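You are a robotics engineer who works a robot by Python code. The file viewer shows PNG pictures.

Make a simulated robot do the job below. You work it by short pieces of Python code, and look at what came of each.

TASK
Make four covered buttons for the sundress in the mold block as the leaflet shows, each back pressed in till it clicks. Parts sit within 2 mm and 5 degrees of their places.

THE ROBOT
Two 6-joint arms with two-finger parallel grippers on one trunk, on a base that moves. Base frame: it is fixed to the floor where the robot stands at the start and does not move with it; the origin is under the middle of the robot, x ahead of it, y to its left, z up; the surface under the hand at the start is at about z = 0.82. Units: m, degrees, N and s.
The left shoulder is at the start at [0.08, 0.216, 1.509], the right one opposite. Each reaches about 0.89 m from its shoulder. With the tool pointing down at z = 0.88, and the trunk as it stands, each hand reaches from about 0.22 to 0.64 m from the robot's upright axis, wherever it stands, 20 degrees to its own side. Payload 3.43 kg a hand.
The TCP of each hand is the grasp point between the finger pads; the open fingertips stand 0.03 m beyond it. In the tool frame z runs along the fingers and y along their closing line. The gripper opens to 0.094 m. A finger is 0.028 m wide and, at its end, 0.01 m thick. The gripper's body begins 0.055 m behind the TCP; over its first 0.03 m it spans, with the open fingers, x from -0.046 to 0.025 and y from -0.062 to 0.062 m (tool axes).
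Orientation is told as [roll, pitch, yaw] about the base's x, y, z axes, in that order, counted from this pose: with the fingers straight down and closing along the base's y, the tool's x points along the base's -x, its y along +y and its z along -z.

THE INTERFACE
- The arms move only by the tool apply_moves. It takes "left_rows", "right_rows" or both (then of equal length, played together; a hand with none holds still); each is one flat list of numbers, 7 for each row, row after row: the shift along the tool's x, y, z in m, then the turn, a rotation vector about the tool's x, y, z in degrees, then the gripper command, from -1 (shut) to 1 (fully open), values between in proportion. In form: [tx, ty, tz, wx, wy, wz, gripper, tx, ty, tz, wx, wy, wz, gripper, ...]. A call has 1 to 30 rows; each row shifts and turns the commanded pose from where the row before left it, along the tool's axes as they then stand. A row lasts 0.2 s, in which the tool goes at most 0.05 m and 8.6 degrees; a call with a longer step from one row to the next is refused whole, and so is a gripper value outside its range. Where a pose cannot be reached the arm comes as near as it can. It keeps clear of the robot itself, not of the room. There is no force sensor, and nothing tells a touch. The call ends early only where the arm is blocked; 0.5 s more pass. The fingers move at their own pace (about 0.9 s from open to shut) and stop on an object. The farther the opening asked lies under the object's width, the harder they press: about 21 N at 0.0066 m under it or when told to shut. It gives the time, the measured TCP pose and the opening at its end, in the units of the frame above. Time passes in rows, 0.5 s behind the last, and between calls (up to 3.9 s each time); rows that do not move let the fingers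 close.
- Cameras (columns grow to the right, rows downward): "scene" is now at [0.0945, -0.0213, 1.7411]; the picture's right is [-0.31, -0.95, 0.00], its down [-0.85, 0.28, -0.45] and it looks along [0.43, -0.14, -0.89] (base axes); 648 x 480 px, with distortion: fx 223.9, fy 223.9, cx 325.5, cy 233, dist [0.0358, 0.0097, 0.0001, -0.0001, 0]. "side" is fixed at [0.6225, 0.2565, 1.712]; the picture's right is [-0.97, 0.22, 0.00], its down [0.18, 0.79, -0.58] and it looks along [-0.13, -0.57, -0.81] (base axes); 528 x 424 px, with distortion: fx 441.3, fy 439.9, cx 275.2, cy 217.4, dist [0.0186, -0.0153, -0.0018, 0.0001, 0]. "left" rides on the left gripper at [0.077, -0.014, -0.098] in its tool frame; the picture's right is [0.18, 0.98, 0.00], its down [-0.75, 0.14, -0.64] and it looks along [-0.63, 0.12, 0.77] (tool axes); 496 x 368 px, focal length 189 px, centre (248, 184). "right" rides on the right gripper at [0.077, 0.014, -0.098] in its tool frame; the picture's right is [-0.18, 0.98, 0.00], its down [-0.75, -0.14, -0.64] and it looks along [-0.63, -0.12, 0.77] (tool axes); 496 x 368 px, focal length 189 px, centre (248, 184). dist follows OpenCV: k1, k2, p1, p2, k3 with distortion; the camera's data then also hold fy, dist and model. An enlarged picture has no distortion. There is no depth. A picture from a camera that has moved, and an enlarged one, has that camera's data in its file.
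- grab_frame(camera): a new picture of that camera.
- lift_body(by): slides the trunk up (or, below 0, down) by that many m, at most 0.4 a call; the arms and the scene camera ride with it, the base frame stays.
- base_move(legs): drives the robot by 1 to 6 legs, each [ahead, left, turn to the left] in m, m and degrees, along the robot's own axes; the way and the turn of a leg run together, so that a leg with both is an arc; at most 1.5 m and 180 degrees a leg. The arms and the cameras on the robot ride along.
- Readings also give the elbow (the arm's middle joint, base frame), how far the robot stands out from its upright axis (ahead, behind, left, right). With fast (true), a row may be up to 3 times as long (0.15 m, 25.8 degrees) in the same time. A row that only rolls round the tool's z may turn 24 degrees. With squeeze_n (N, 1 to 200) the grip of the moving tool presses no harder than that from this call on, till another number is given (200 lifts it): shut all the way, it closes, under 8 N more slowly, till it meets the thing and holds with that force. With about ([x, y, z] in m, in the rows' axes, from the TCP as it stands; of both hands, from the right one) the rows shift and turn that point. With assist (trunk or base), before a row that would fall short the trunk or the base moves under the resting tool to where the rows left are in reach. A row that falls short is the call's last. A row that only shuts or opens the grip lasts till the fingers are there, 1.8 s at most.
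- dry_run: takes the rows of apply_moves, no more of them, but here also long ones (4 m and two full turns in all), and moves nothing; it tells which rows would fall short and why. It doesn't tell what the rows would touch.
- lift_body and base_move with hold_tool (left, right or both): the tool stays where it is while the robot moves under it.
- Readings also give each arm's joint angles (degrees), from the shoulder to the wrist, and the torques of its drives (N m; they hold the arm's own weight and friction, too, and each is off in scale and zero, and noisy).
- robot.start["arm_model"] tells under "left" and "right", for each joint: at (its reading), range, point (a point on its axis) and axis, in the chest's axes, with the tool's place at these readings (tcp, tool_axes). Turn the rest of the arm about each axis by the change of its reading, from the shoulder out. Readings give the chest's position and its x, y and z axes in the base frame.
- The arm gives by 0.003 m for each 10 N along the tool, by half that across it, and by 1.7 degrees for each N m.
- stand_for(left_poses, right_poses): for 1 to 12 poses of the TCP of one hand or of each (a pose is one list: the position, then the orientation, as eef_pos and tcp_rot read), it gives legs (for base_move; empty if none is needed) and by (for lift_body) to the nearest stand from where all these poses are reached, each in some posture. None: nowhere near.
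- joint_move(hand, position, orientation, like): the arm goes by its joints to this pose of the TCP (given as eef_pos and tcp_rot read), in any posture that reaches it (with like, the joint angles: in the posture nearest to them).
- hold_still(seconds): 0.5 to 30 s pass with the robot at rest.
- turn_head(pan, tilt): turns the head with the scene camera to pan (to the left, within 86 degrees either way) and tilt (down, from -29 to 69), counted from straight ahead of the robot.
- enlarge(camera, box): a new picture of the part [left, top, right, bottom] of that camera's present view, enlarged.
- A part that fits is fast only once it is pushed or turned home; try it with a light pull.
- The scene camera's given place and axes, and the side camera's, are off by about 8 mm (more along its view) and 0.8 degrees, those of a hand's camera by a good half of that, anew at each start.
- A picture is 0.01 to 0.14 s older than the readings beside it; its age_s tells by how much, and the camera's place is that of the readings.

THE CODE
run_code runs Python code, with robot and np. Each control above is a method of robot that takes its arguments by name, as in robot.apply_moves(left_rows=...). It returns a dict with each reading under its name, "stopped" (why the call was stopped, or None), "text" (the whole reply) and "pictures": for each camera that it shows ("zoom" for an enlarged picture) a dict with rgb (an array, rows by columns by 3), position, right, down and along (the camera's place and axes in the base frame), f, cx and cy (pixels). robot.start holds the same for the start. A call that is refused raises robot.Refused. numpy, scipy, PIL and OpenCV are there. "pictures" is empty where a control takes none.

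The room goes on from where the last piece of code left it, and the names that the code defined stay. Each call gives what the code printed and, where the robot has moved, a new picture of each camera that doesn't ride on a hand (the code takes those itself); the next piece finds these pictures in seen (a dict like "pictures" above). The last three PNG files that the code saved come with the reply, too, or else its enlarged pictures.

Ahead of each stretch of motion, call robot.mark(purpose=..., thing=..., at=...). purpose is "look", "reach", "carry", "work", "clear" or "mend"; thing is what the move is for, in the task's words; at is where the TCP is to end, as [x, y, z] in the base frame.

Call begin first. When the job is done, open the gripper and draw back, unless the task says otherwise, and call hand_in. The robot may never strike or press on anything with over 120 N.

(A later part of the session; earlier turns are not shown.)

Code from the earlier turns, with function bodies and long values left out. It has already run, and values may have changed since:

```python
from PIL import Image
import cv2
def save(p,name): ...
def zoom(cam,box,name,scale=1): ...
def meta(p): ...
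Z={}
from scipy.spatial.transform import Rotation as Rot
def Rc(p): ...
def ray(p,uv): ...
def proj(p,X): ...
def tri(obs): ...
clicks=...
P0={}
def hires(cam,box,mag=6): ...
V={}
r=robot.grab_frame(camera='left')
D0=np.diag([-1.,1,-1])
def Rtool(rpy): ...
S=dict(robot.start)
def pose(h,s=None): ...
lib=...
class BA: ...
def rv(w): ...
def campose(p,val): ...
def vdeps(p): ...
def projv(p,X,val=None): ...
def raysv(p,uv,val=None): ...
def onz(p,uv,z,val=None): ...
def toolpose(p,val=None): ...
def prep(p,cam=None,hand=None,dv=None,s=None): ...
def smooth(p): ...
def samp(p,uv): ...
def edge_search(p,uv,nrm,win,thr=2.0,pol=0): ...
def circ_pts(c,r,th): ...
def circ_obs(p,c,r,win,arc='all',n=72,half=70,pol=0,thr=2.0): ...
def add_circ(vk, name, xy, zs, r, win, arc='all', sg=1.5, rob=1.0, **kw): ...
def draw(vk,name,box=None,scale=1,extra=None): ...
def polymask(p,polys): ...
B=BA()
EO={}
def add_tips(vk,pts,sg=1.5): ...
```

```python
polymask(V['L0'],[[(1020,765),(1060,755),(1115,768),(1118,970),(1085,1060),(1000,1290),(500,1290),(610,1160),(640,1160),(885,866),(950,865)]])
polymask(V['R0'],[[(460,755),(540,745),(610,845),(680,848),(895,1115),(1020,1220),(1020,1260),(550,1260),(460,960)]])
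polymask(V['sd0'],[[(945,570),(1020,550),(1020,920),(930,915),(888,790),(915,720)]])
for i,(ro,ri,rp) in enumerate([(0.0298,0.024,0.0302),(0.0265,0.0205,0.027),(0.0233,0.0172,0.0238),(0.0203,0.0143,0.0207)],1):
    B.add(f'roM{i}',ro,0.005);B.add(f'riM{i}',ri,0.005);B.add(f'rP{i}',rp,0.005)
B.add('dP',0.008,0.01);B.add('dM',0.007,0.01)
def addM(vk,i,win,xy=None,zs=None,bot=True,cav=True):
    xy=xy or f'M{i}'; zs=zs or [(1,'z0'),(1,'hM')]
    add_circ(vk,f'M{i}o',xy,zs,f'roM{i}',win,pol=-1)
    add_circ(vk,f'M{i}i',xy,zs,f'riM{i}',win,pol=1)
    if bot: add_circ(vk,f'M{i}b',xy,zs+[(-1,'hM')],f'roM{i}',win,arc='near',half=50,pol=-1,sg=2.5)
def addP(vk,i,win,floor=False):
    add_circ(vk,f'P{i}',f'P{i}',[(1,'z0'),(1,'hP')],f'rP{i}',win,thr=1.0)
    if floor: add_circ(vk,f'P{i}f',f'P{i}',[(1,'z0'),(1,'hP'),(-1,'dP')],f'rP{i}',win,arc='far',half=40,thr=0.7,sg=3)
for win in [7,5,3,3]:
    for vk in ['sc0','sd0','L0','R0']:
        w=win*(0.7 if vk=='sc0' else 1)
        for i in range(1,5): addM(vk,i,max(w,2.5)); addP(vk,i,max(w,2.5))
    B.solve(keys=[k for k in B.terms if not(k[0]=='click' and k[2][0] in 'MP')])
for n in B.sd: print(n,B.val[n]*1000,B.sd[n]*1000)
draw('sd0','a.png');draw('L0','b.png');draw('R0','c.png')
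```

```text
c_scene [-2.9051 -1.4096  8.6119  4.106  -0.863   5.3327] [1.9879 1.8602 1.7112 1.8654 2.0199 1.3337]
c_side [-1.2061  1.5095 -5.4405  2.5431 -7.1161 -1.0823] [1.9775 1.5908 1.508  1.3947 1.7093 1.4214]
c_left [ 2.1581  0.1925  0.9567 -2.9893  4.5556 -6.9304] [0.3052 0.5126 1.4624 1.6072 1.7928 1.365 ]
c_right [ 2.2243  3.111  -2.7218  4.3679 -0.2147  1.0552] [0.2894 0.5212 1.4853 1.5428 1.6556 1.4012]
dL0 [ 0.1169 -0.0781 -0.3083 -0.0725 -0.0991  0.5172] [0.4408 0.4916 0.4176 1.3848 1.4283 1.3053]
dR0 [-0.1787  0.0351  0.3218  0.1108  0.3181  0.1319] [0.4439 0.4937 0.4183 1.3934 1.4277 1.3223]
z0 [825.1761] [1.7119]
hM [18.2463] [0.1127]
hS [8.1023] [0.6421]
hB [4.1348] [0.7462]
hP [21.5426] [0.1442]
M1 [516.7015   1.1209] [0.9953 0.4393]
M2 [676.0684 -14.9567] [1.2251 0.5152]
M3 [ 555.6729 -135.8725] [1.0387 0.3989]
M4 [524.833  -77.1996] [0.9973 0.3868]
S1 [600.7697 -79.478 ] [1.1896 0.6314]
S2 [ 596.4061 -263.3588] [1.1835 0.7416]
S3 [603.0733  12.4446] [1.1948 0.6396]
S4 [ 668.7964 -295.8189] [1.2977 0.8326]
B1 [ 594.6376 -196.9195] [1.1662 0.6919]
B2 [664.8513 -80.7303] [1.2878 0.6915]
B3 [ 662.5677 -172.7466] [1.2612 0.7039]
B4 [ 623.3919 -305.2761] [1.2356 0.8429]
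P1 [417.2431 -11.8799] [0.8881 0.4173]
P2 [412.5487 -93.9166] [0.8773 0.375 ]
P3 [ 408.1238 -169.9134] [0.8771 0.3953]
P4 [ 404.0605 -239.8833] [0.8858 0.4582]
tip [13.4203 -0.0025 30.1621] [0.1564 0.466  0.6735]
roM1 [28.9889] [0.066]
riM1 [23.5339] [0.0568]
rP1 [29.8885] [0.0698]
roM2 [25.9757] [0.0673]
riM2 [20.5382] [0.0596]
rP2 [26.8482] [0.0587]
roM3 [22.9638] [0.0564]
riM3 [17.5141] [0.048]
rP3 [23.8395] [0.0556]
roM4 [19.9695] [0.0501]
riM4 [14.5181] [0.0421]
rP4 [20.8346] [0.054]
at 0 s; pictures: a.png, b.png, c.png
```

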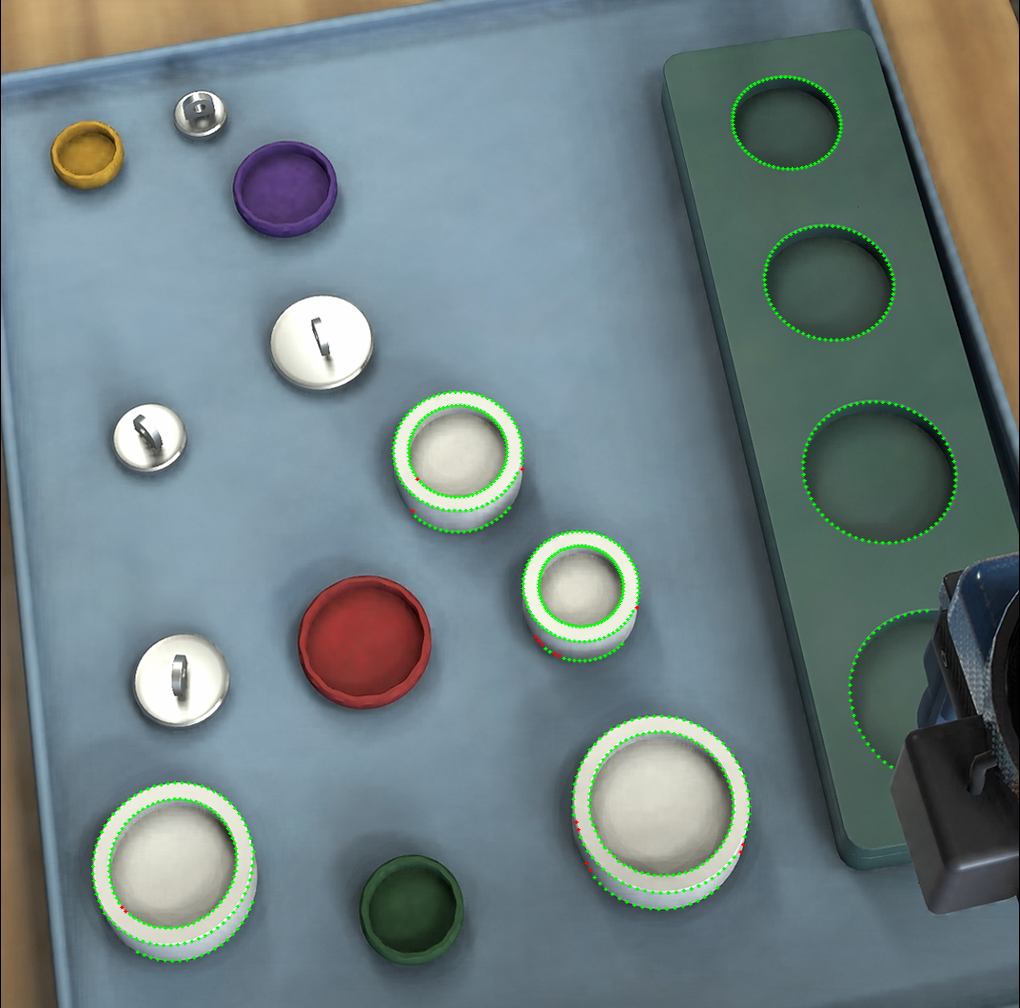

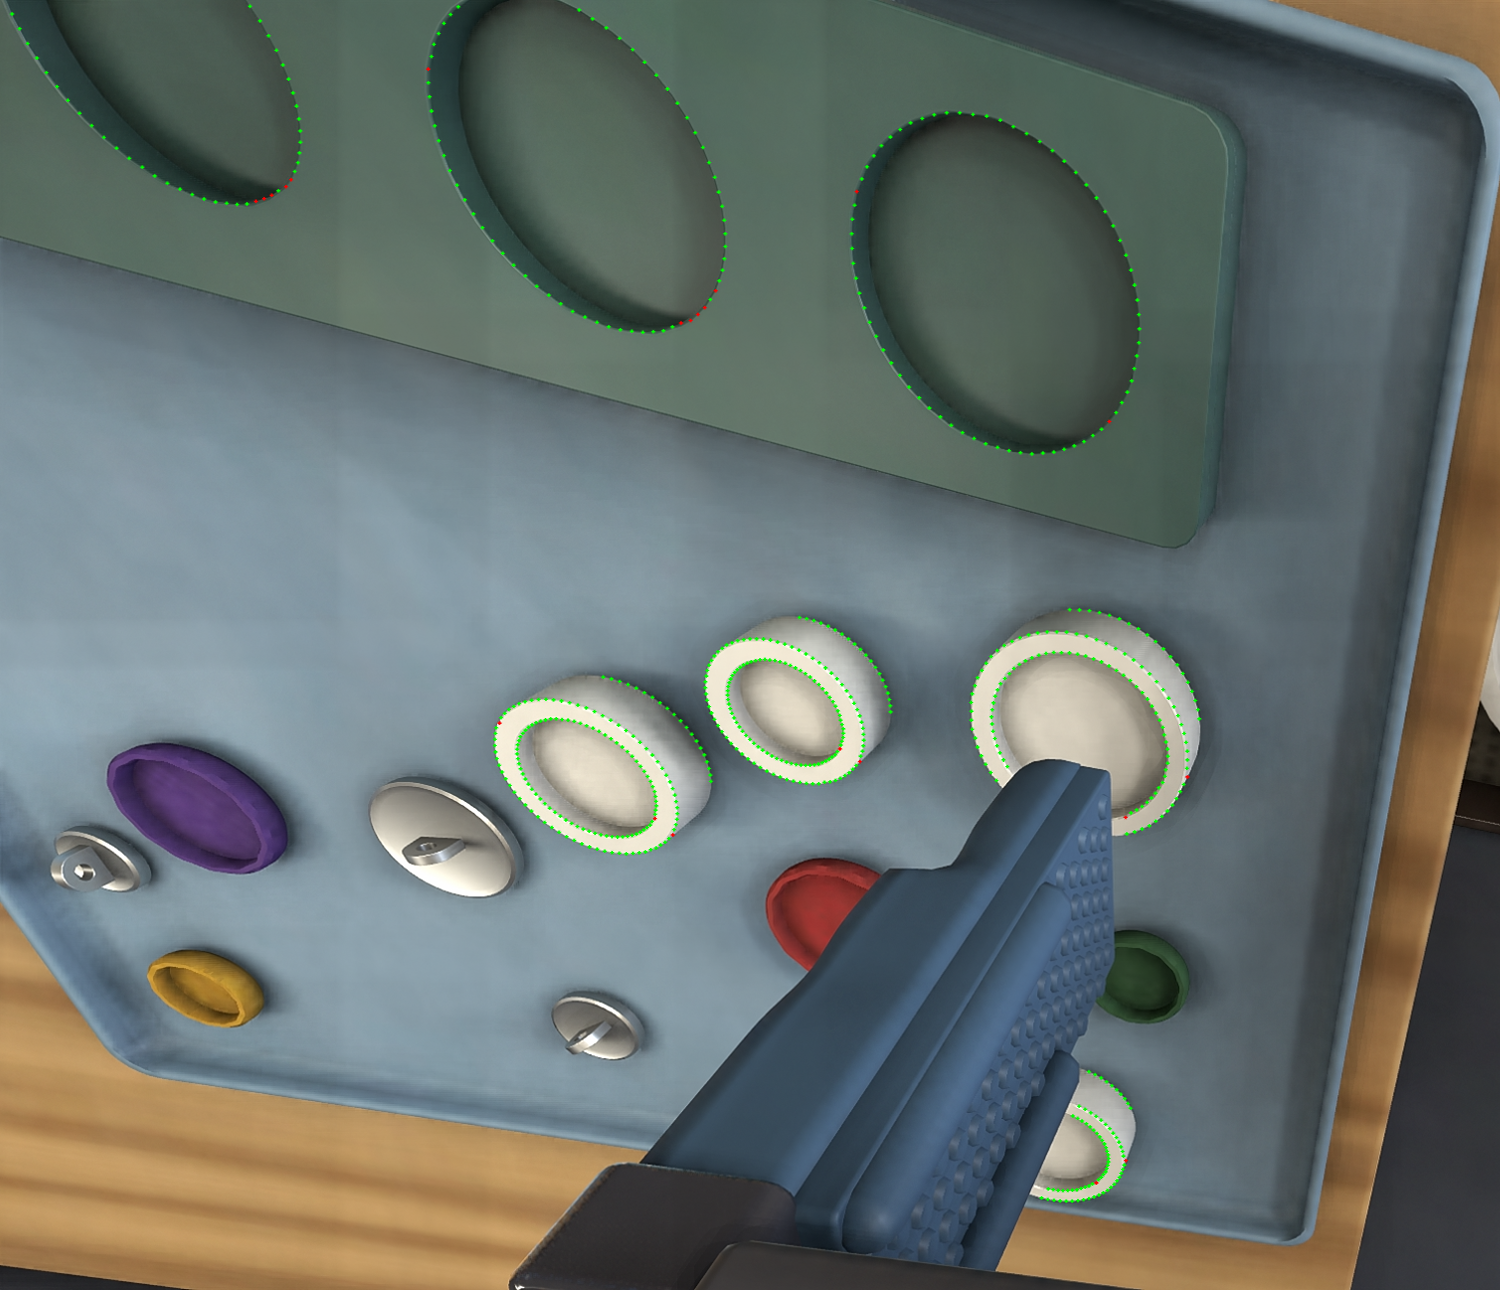

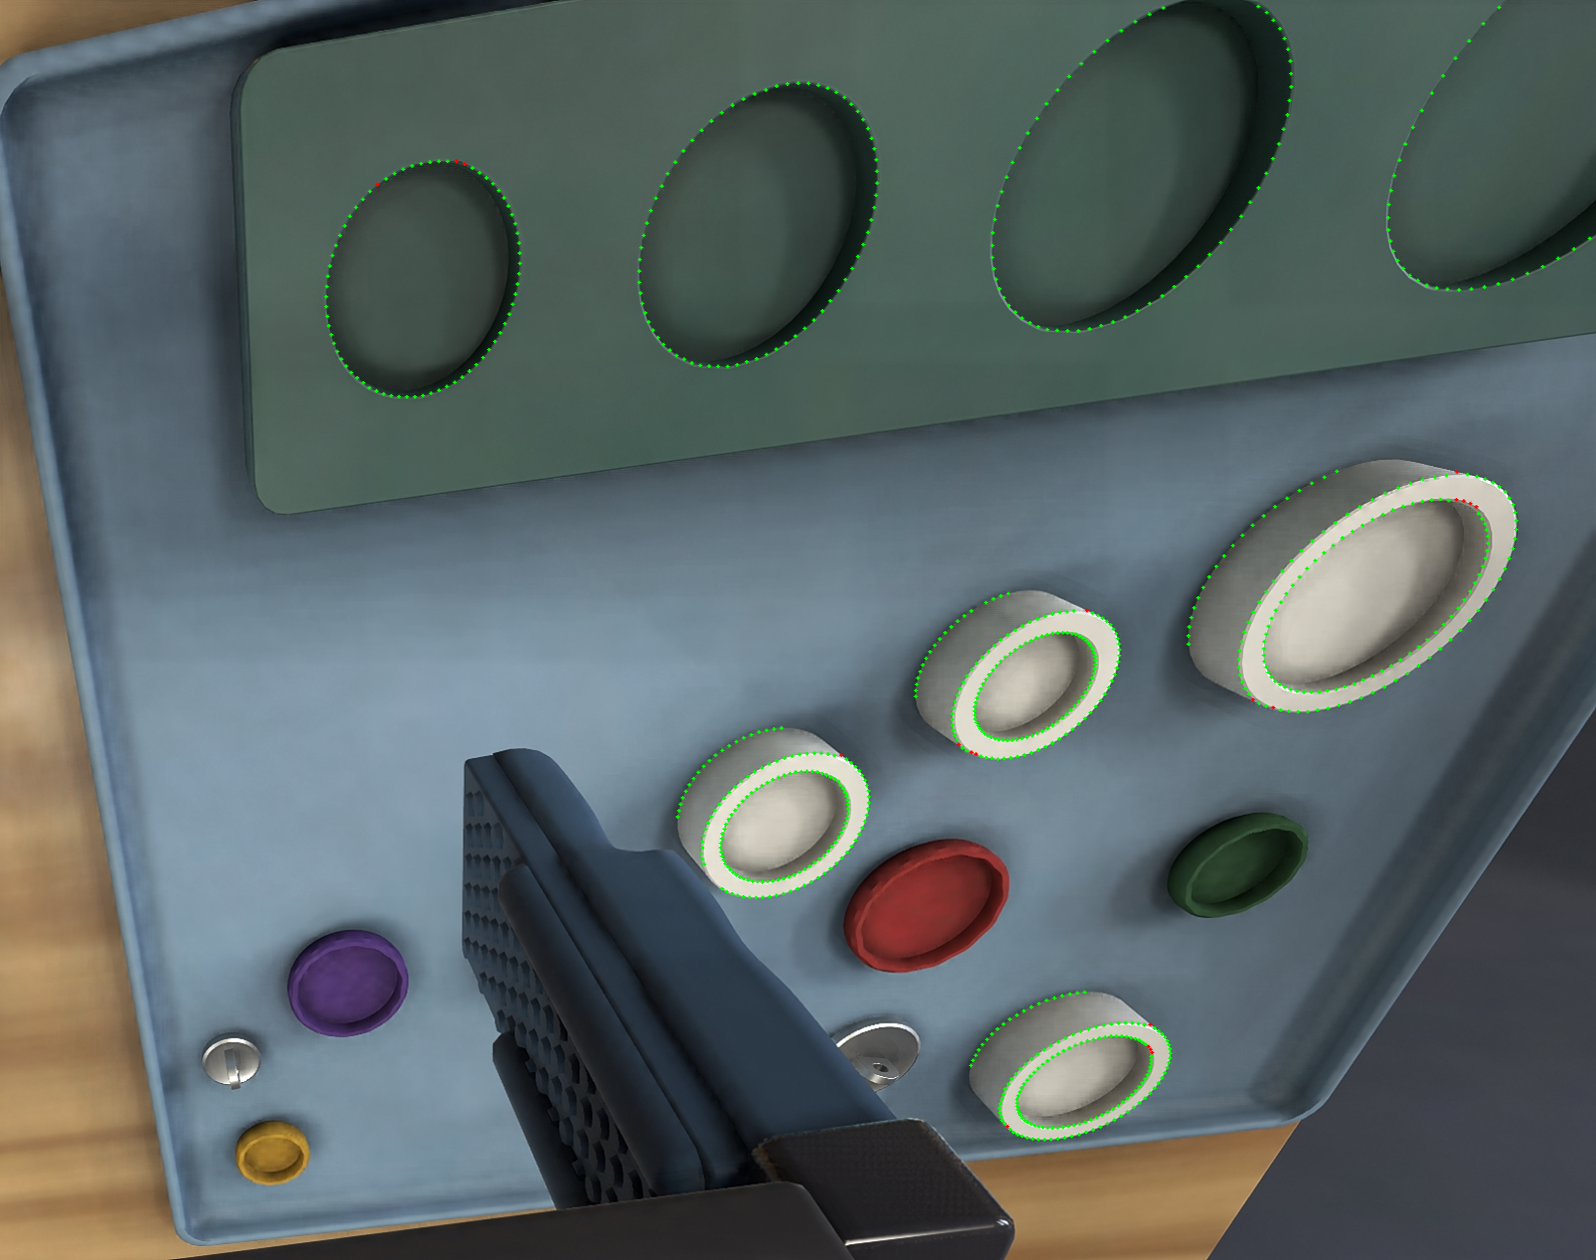

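```python
for k in [k for k in B.terms if k[0]=='click' and k[2][0] in 'MP']: B.terms.pop(k)
def zprofile(vk,xy,r,zs,arc,half=25):
    p=V[vk]; t,_=campose(p,B.val); a0=np.arctan2(t[1]-xy[1],t[0]-xy[0])+(np.pi if arc=='far' else 0)
    th=a0+np.radians(np.linspace(-half,half,21))
    I=np.array([samp(p,projv(p,circ_pts(np.r_[xy,z],r,th))[None])[0].mean(0) for z in zs])
    return I
v=B.val; z0=v['z0'][0]
zs=np.arange(0.002,-0.014,-0.00025)
for vk,i in [('L0',2),('L0',3),('R0',2),('R0',3),('R0',1),('sd0',3)]:
    I=zprofile(vk,v[f'P{i}'],v[f'rP{i}'][0],z0+v['hP']+zs,'far'); g=np.linalg.norm(np.gradient(I,axis=0),axis=1); g[zs>-0.002]=0
    print('pocket',vk,i,zs[g.argmax()],g.max())
for vk,i in [('L0',3),('L0',4),('R0',1),('R0',2),('R0',4),('sd0',3)]:
    I=zprofile(vk,v[f'M{i}'],v[f'riM{i}'][0],z0+v['hM']+zs,'far'); g=np.linalg.norm(np.gradient(I,axis=0),axis=1); g[zs>-0.002]=0
    print('cav',vk,i,zs[g.argmax()],g.max())
def crop(vk,X,half=0.03,size=400,extra=None):
    p=V[vk]; c=projv(p,X); t,R=campose(p,B.val); s=p['f']/((X-t)@R[:,2])*half
    sc=size/(2*s); A=np.array([[sc,0,size/2-0.5-sc*(c[0]-0.5)],[0,sc,size/2-0.5-sc*(c[1]-0.5)]])
    im=cv2.warpAffine(p['rgb'],A,(size,size),flags=cv2.INTER_CUBIC)
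    for E in (extra or []):
        q=(projv(p,E)-c)*sc+size/2-0.5; cv2.polylines(im,[(q*16).astype(np.int32)],False,(255,0,255),1,cv2.LINE_AA,4)
    return im
def grid(rows,name): Image.fromarray(np.vstack([np.hstack(r) for r in rows])).save(name)
grid([[crop(vk,np.r_[v[f'S{i}'],z0+0.005],0.032) for i in range(1,5)] for vk in ['sd0','L0','R0']],'a.png')
grid([[crop(vk,np.r_[v[f'B{i}'],z0+0.005],0.026) for i in range(1,5)] for vk in ['sd0','L0','R0','sc0']],'b.png')
```

```text
pocket L0 2 -0.00825 6.9932218
pocket L0 3 -0.00825 7.498146
pocket R0 2 -0.00875 5.766306
pocket R0 3 -0.0085 5.736052
pocket R0 1 -0.0125 0.029170318
pocket sd0 3 -0.0085 2.1286604
cav L0 3 -0.006500000000000001 3.2813284
cav L0 4 -0.006500000000000001 2.1699414
cav R0 1 -0.006500000000000001 4.634256
cav R0 2 -0.006500000000000001 10.935985
cav R0 4 -0.006500000000000001 10.050093
cav sd0 3 -0.0105 1.621948
at 0 s; pictures: a.png, b.png
```

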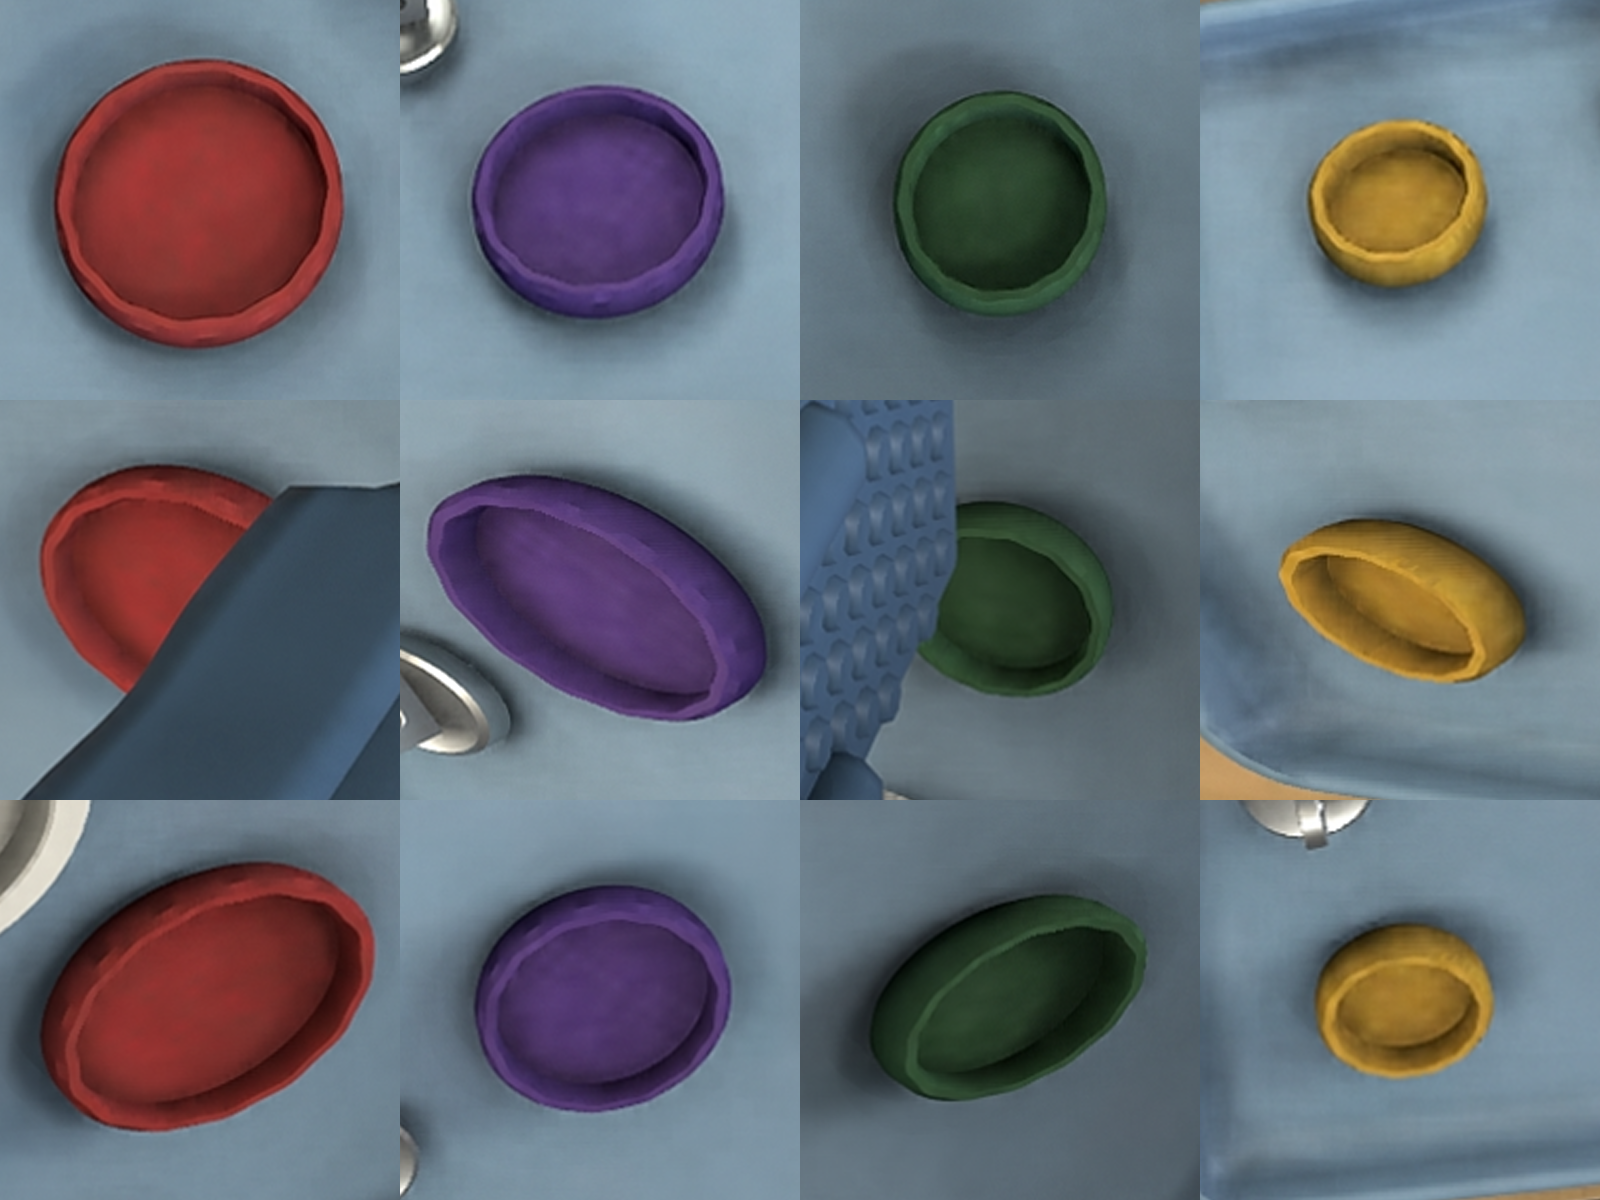

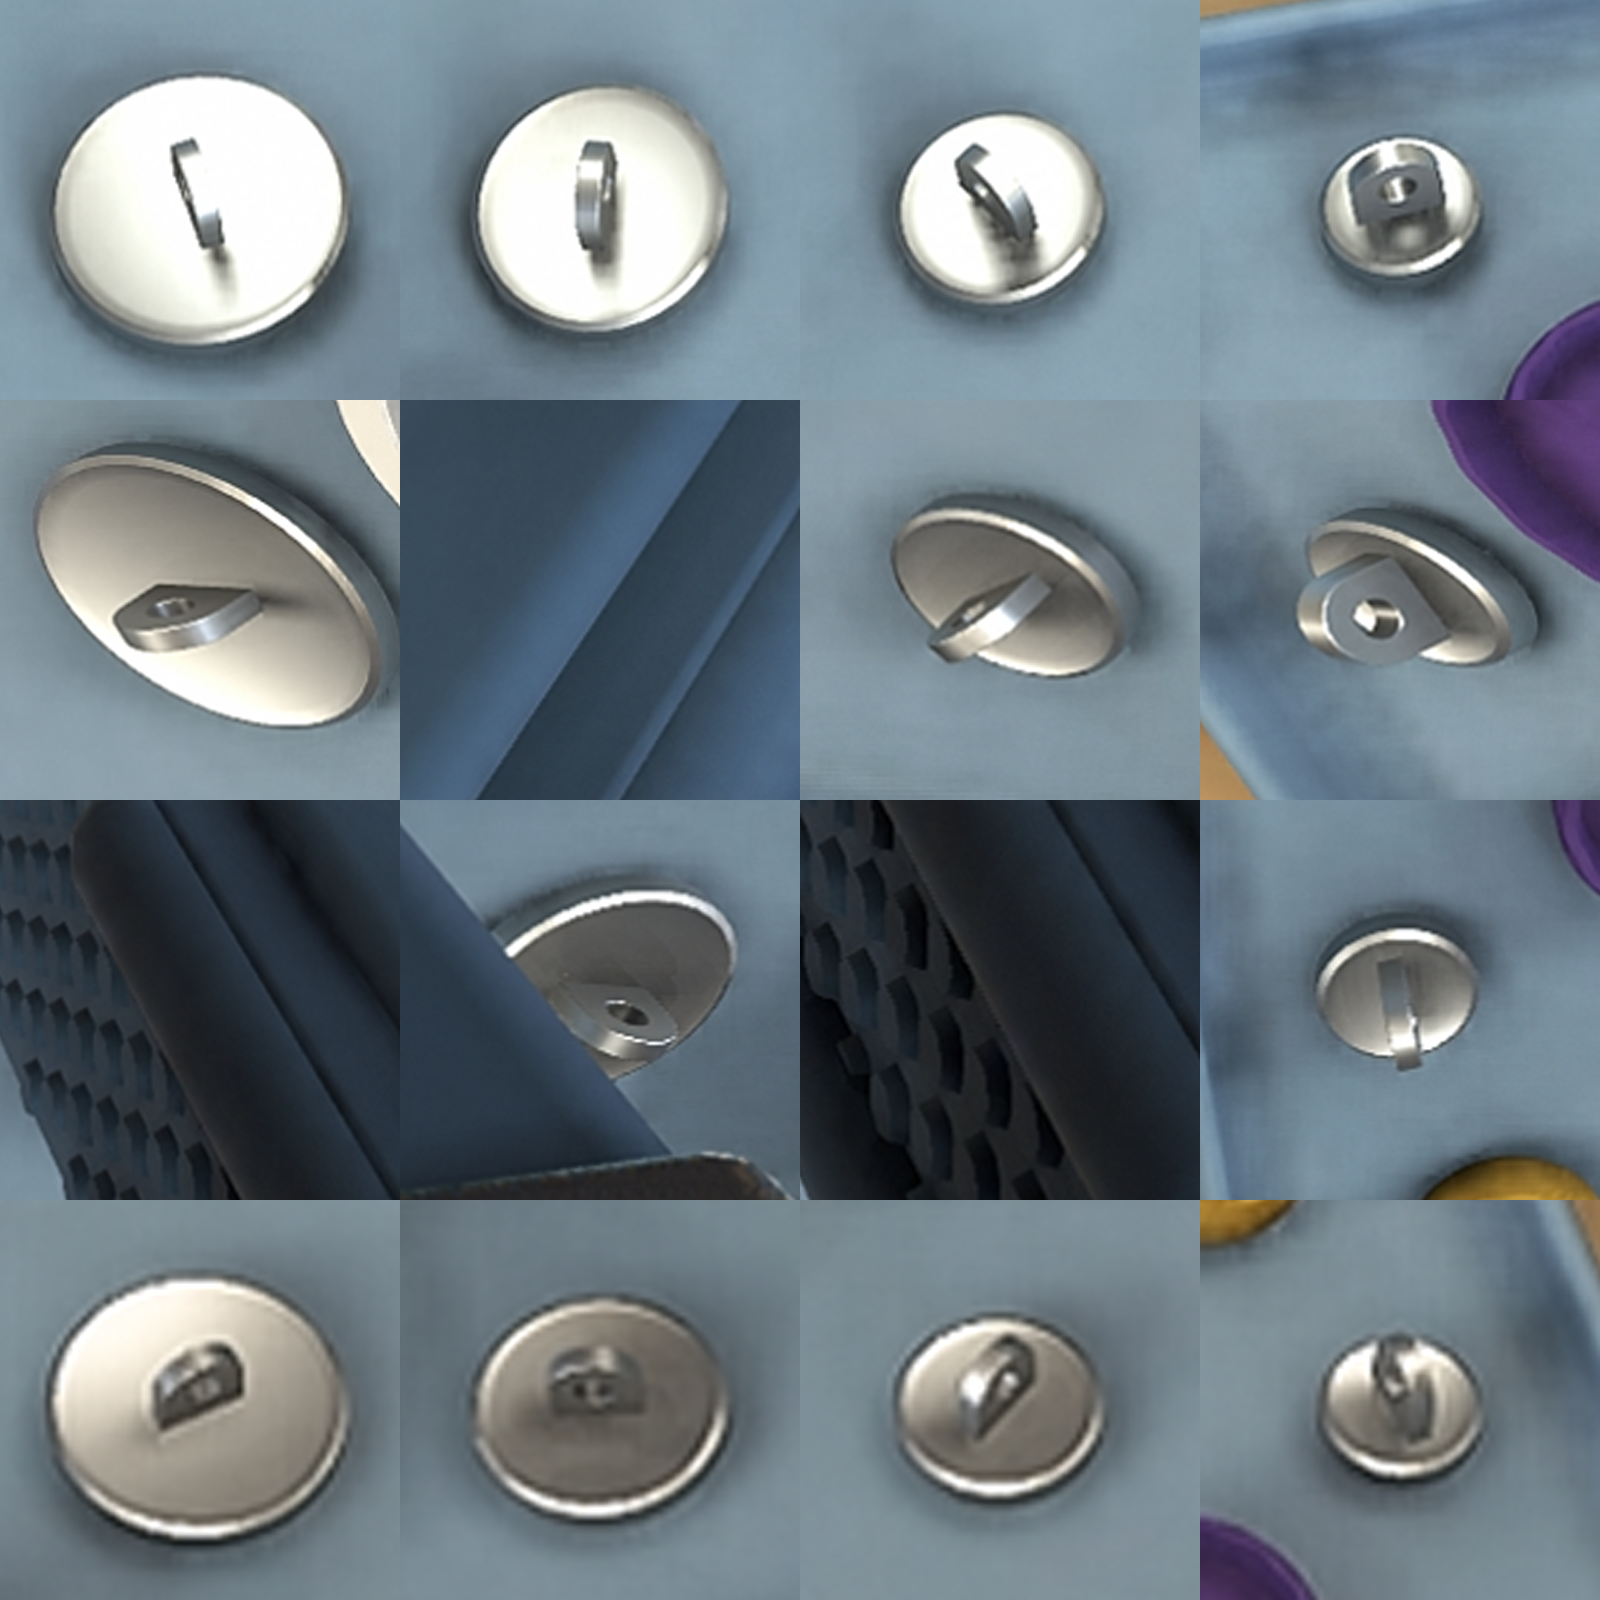

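```python
lib2=r'''
TH=np.linspace(0,2*np.pi,120,endpoint=False)
def body_pts(val,xy,zb,R,prof):
    # prof: param vector [dr1,h1,dr2,h2,...]
    pr=val[prof].reshape(-1,2)
    return np.vstack([circ_pts(np.r_[xy,zb+h],R-dr,TH) for dr,h in pr])
def sil_obs(p,X,win,n=72,thr=2.0,pol=0):
    q=projv(p,X); hull=q[cv2.convexHull(q.astype(np.float32),returnPoints=False)[:,0]]
    hull=np.vstack([hull,hull[:1]]); s=np.r_[0,np.cumsum(np.linalg.norm(np.diff(hull,axis=0),axis=1))]
    f=lambda u: np.stack([np.interp(u%s[-1],s,hull[:,0]),np.interp(u%s[-1],s,hull[:,1])],-1)
    u=np.linspace(0,s[-1],n,endpoint=False); uv=f(u); tg=f(u+s[-1]/150)-f(u-s[-1]/150); tg/=np.linalg.norm(tg,axis=1)[:,None]
    nrm=np.stack([tg[:,1],-tg[:,0]],-1); nrm*=np.sign(((uv-uv.mean(0))*nrm).sum(1))[:,None]
    e,ok=edge_search(p,uv,nrm,win,thr=thr,pol=pol)
    return e[ok],nrm[ok]
def add_sil(vk,name,ptsfn,deps,win,sg=1.5,rob=1.0,**kw):
    p=V[vk]; e,nr=sil_obs(p,ptsfn(B.val),win,**kw)
    if len(e)<6: B.terms.pop((vk,name),None); return
    def fn(val): return (e*nr).sum(1)-(projv(p,ptsfn(val),val)@nr.T).max(0)
    B.terms[(vk,name)]=(vdeps(p)+deps,fn,sg,rob); EO[(vk,name)]=(e,None,None,None)
def addS(vk,i,win,xy=None,zs=None,**kw):
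    xy=xy or f'S{i}'; zs=zs or [(1,'z0')]
    add_sil(vk,f'S{i}',lambda val: body_pts(val,val[xy],sum(sn*val[n][0] for sn,n in zs),val['RS'][0]-0.003*(i-1),'pS'),[xy,'RS','pS']+[n for _,n in zs],win,**kw)
def addB(vk,i,win,xy=None,zs=None,**kw):
    xy=xy or f'B{i}'; zs=zs or [(1,'z0')]
    add_sil(vk,f'B{i}',lambda val: body_pts(val,val[xy],sum(sn*val[n][0] for sn,n in zs),val['RB'][0]-0.003*(i-1),'pB'),[xy,'RB','pB']+[n for _,n in zs],win,**kw)
'''
exec(lib2)
B.add('RS',0.023,0.003);B.add('pS',[0.002,0.0,0.0,0.003,0.0,0.007,0.001,0.009],[0.002,1e-5,1e-5,0.003,1e-5,0.003,0.002,0.003])
B.add('RB',0.0192,0.003);B.add('pB',[0.0,0.001,0.0,0.004,0.001,0.005],[1e-5,0.002,1e-5,0.002,0.002,0.002])
for win in [5,4,3,3]:
    for vk in ['sc0','sd0','L0','R0']:
        w=win*(0.7 if vk=='sc0' else 1)
        for i in range(1,5): addS(vk,i,max(w,2.5)); addB(vk,i,max(w,2.5))
    B.solve(keys=[k for k in B.terms if k[0]!='click'],iters=4)
for n in ['z0','hM','hP','RS','pS','RB','pB']+[a+str(i) for a in 'SB' for i in range(1,5)]: print(n,B.val[n]*1000,B.sd[n]*1000)
v=B.val; z0=v['z0'][0]
def rings(xy,zb,R,prof): 
    X=body_pts(B.val,xy,zb,R,prof); return [np.vstack([x,x[:1]]) for x in X.reshape(-1,len(TH),3)]
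grid([[crop(vk,np.r_[v[f'S{i}'],z0+0.005],0.032,extra=rings(v[f'S{i}'],z0,v['RS'][0]-0.003*(i-1),'pS')) for i in range(1,5)] for vk in ['sd0','L0','R0']],'a.png')
grid([[crop(vk,np.r_[v[f'B{i}'],z0+0.005],0.026,extra=rings(v[f'B{i}'],z0,v['RB'][0]-0.003*(i-1),'pB')) for i in range(1,5)] for vk in ['sd0','L0','R0']],'b.png')
```

```text
z0 [825.4563] [1.6339]
hM [18.2239] [0.1023]
hP [21.51] [0.129]
RS [22.988] [0.0517]
pS [ 1.6067  0.      0.0013  2.9725 -0.0012  7.8125  0.881   8.8552] [0.0981 0.01   0.0099 0.1947 0.0099 0.1451 0.3984 0.3663]
RB [18.8041] [0.0597]
pB [-0.0023  2.8635  0.0022  4.1872  0.8477  5.0229] [0.01   0.1499 0.01   0.1723 0.8436 0.7206]
S1 [600.8694 -79.1059] [1.0526 0.4154]
S2 [ 596.4837 -263.2171] [1.0685 0.5028]
S3 [603.0013  13.0038] [1.0665 0.4679]
S4 [ 668.9579 -295.3516] [1.1716 0.5807]
B1 [ 594.6013 -196.5694] [1.0555 0.4486]
B2 [664.6473 -80.2553] [1.1405 0.4645]
B3 [ 662.5257 -172.4305] [1.1415 0.4779]
B4 [ 623.1791 -305.4035] [1.1148 0.5674]
at 0 s; pictures: a.png, b.png
```

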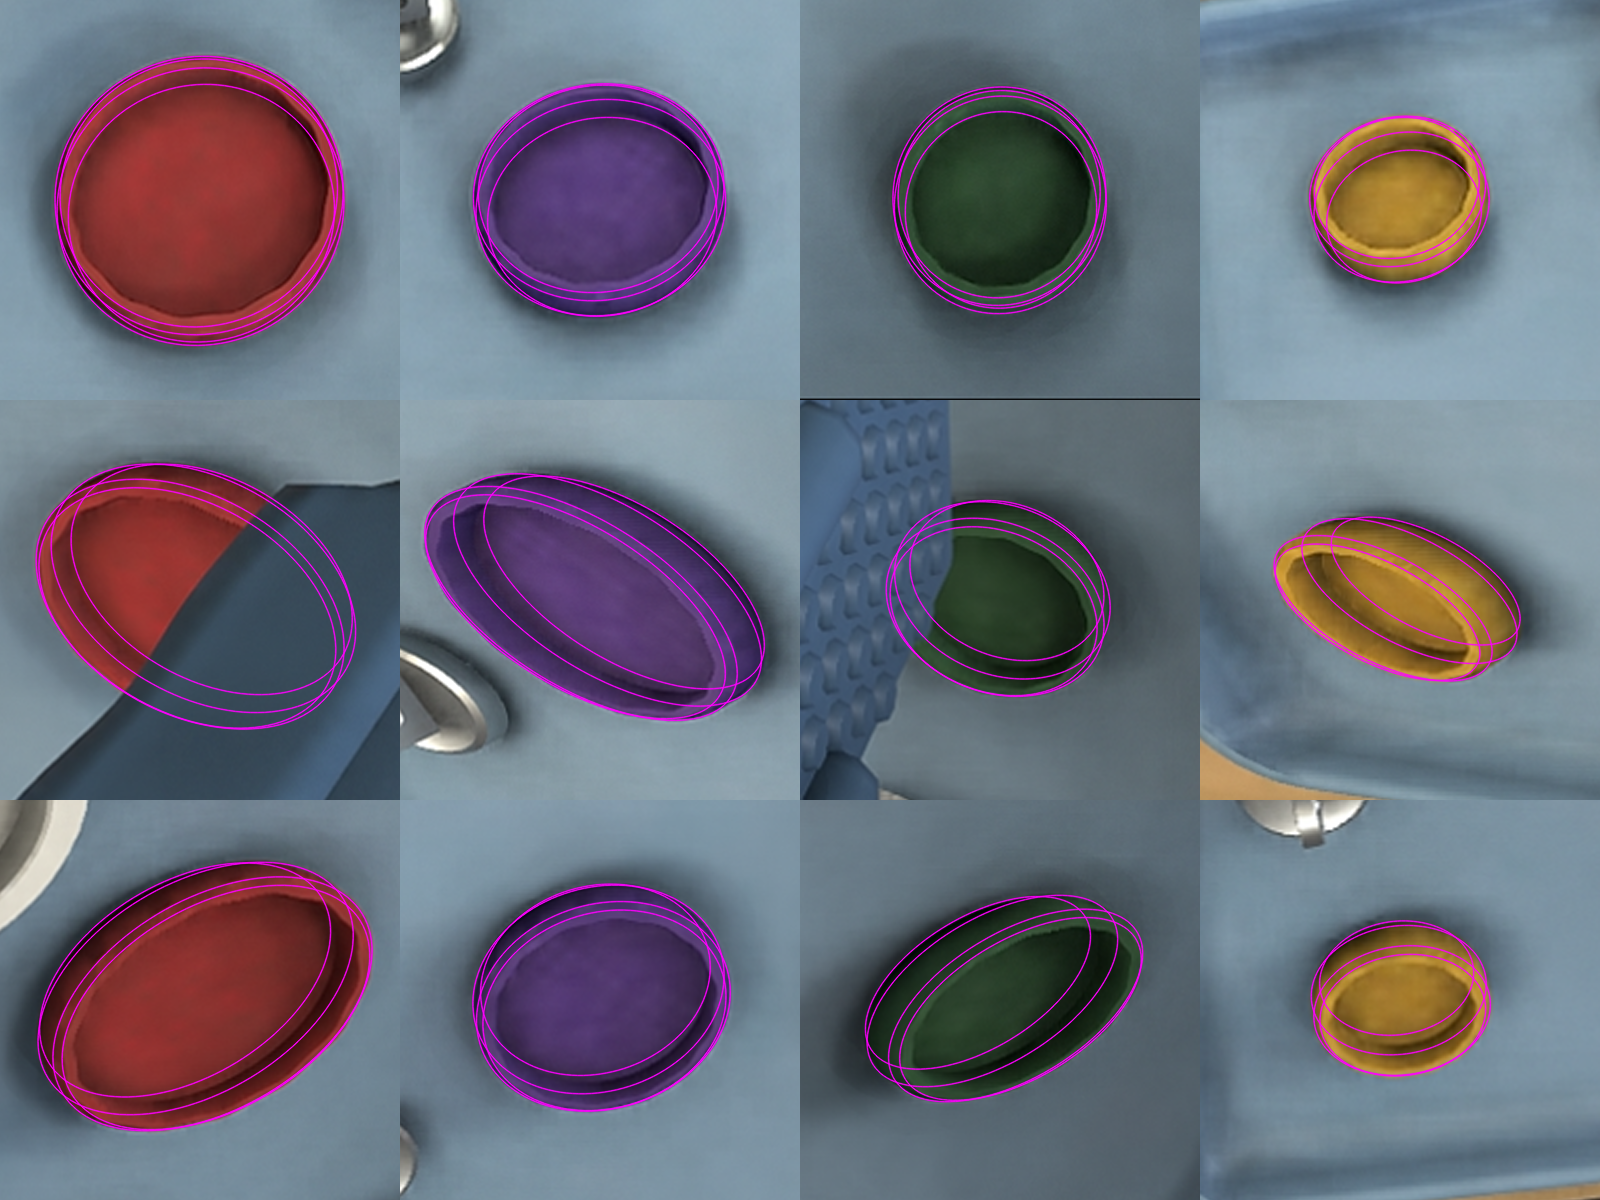

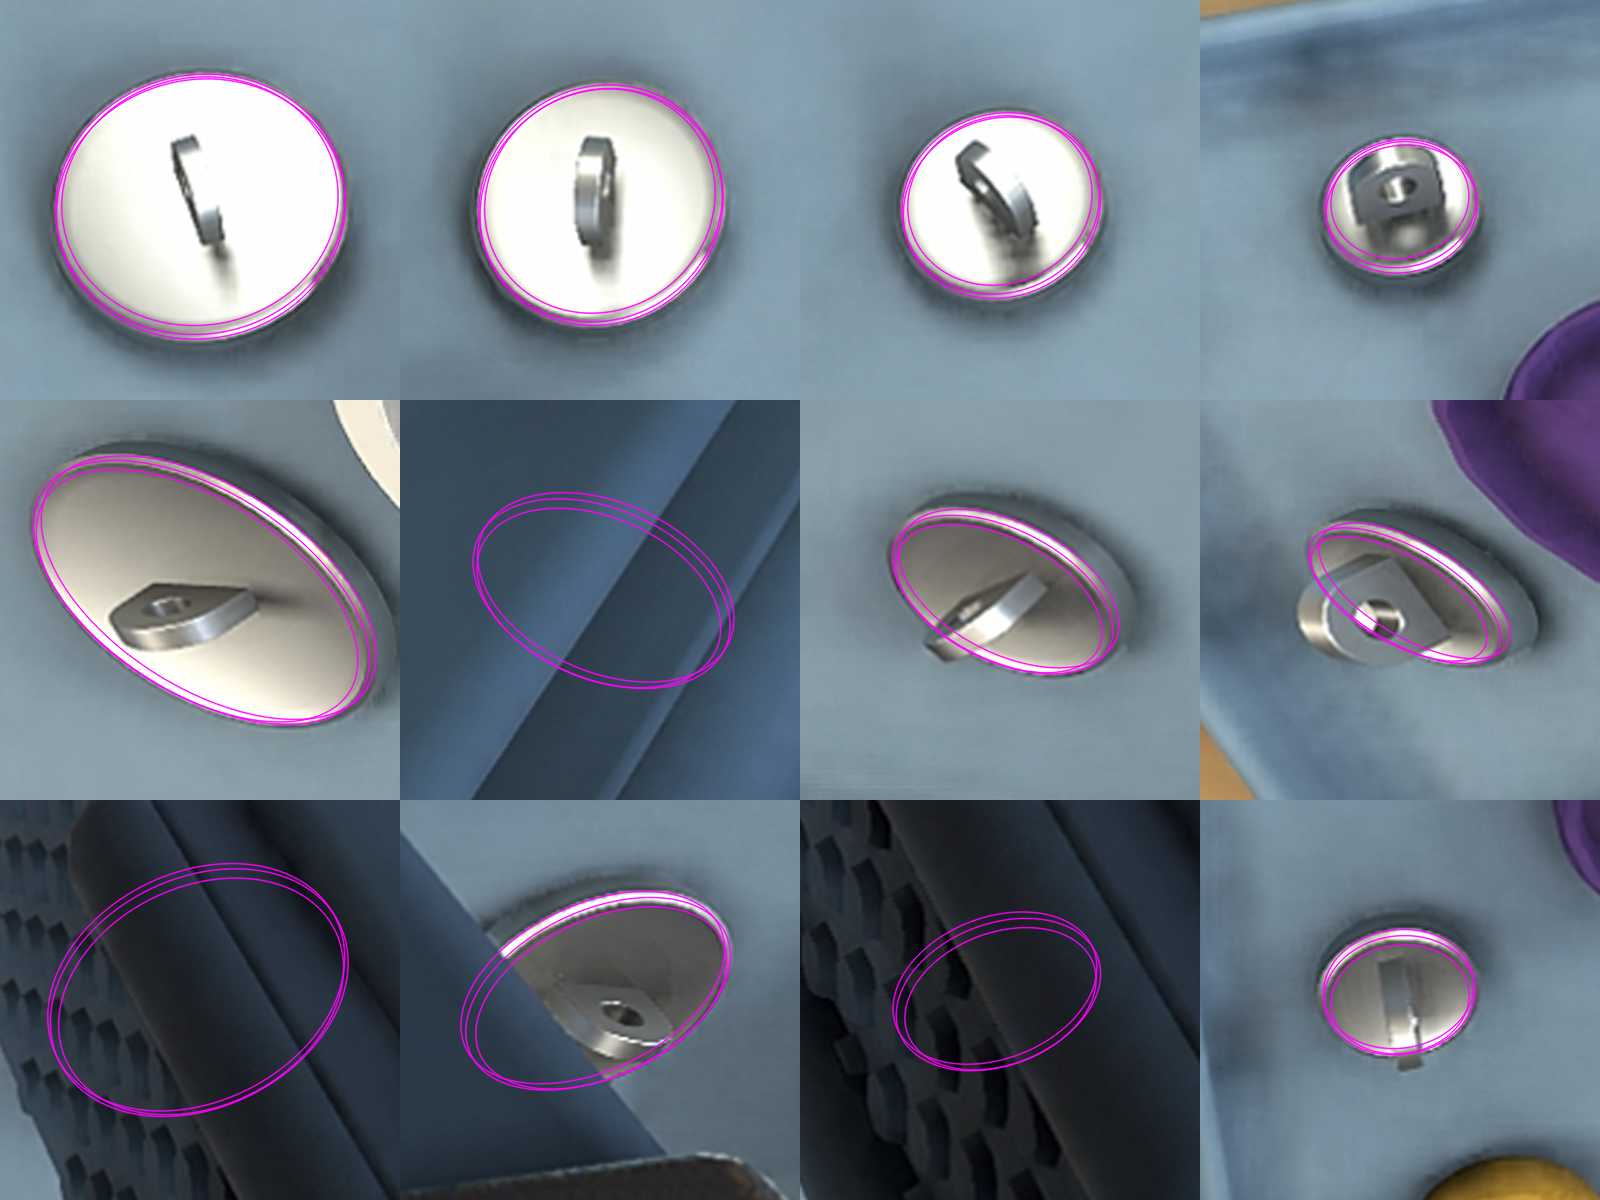

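```python
v=B.val
poses=[[*v['M2'],0.862,0,0,0],[*v['S4'],0.858,0,0,0],[*v['B2'],0.86,0,0,90],[*v['S3'],0.858,0,0,0],[*v['P1'],0.94,0,0,0],[*v['P4'],0.94,0,0,0],[*v['P1'],0.875,0,0,90],[*v['P4'],0.875,0,0,90],[*v['M2'],0.92,0,0,0]]
poses=[[float(x) for x in p] for p in poses]
r=robot.stand_for(right_poses=poses); print(r['text'])
r=robot.stand_for(left_poses=poses); print(r['text'])
zoom('side',[330,200,528,424],'a.png',2)
zoom('scene',[170,230,520,360],'b.png',2)
zoom('side',[150,0,400,230],'c.png',2)
```

```text
legs: [[0.075, -0.15, 0.0], [0.0, 0.0, 30.0]]
by: -0.1
legs: [[0.15, -0.15, 0.0], [0.0, 0.0, -15.0]]
by: -0.1
a.png 1.89 times; it has an f, cx and cy of its own (425, 528, 3)
b.png 1.90 times; it has an f, cx and cy of its own (481, 648, 3)
c.png 1.85 times; it has an f, cx and cy of its own (425, 528, 3)
at 0 s; pictures: scene, side, a.png, b.png, c.png
```

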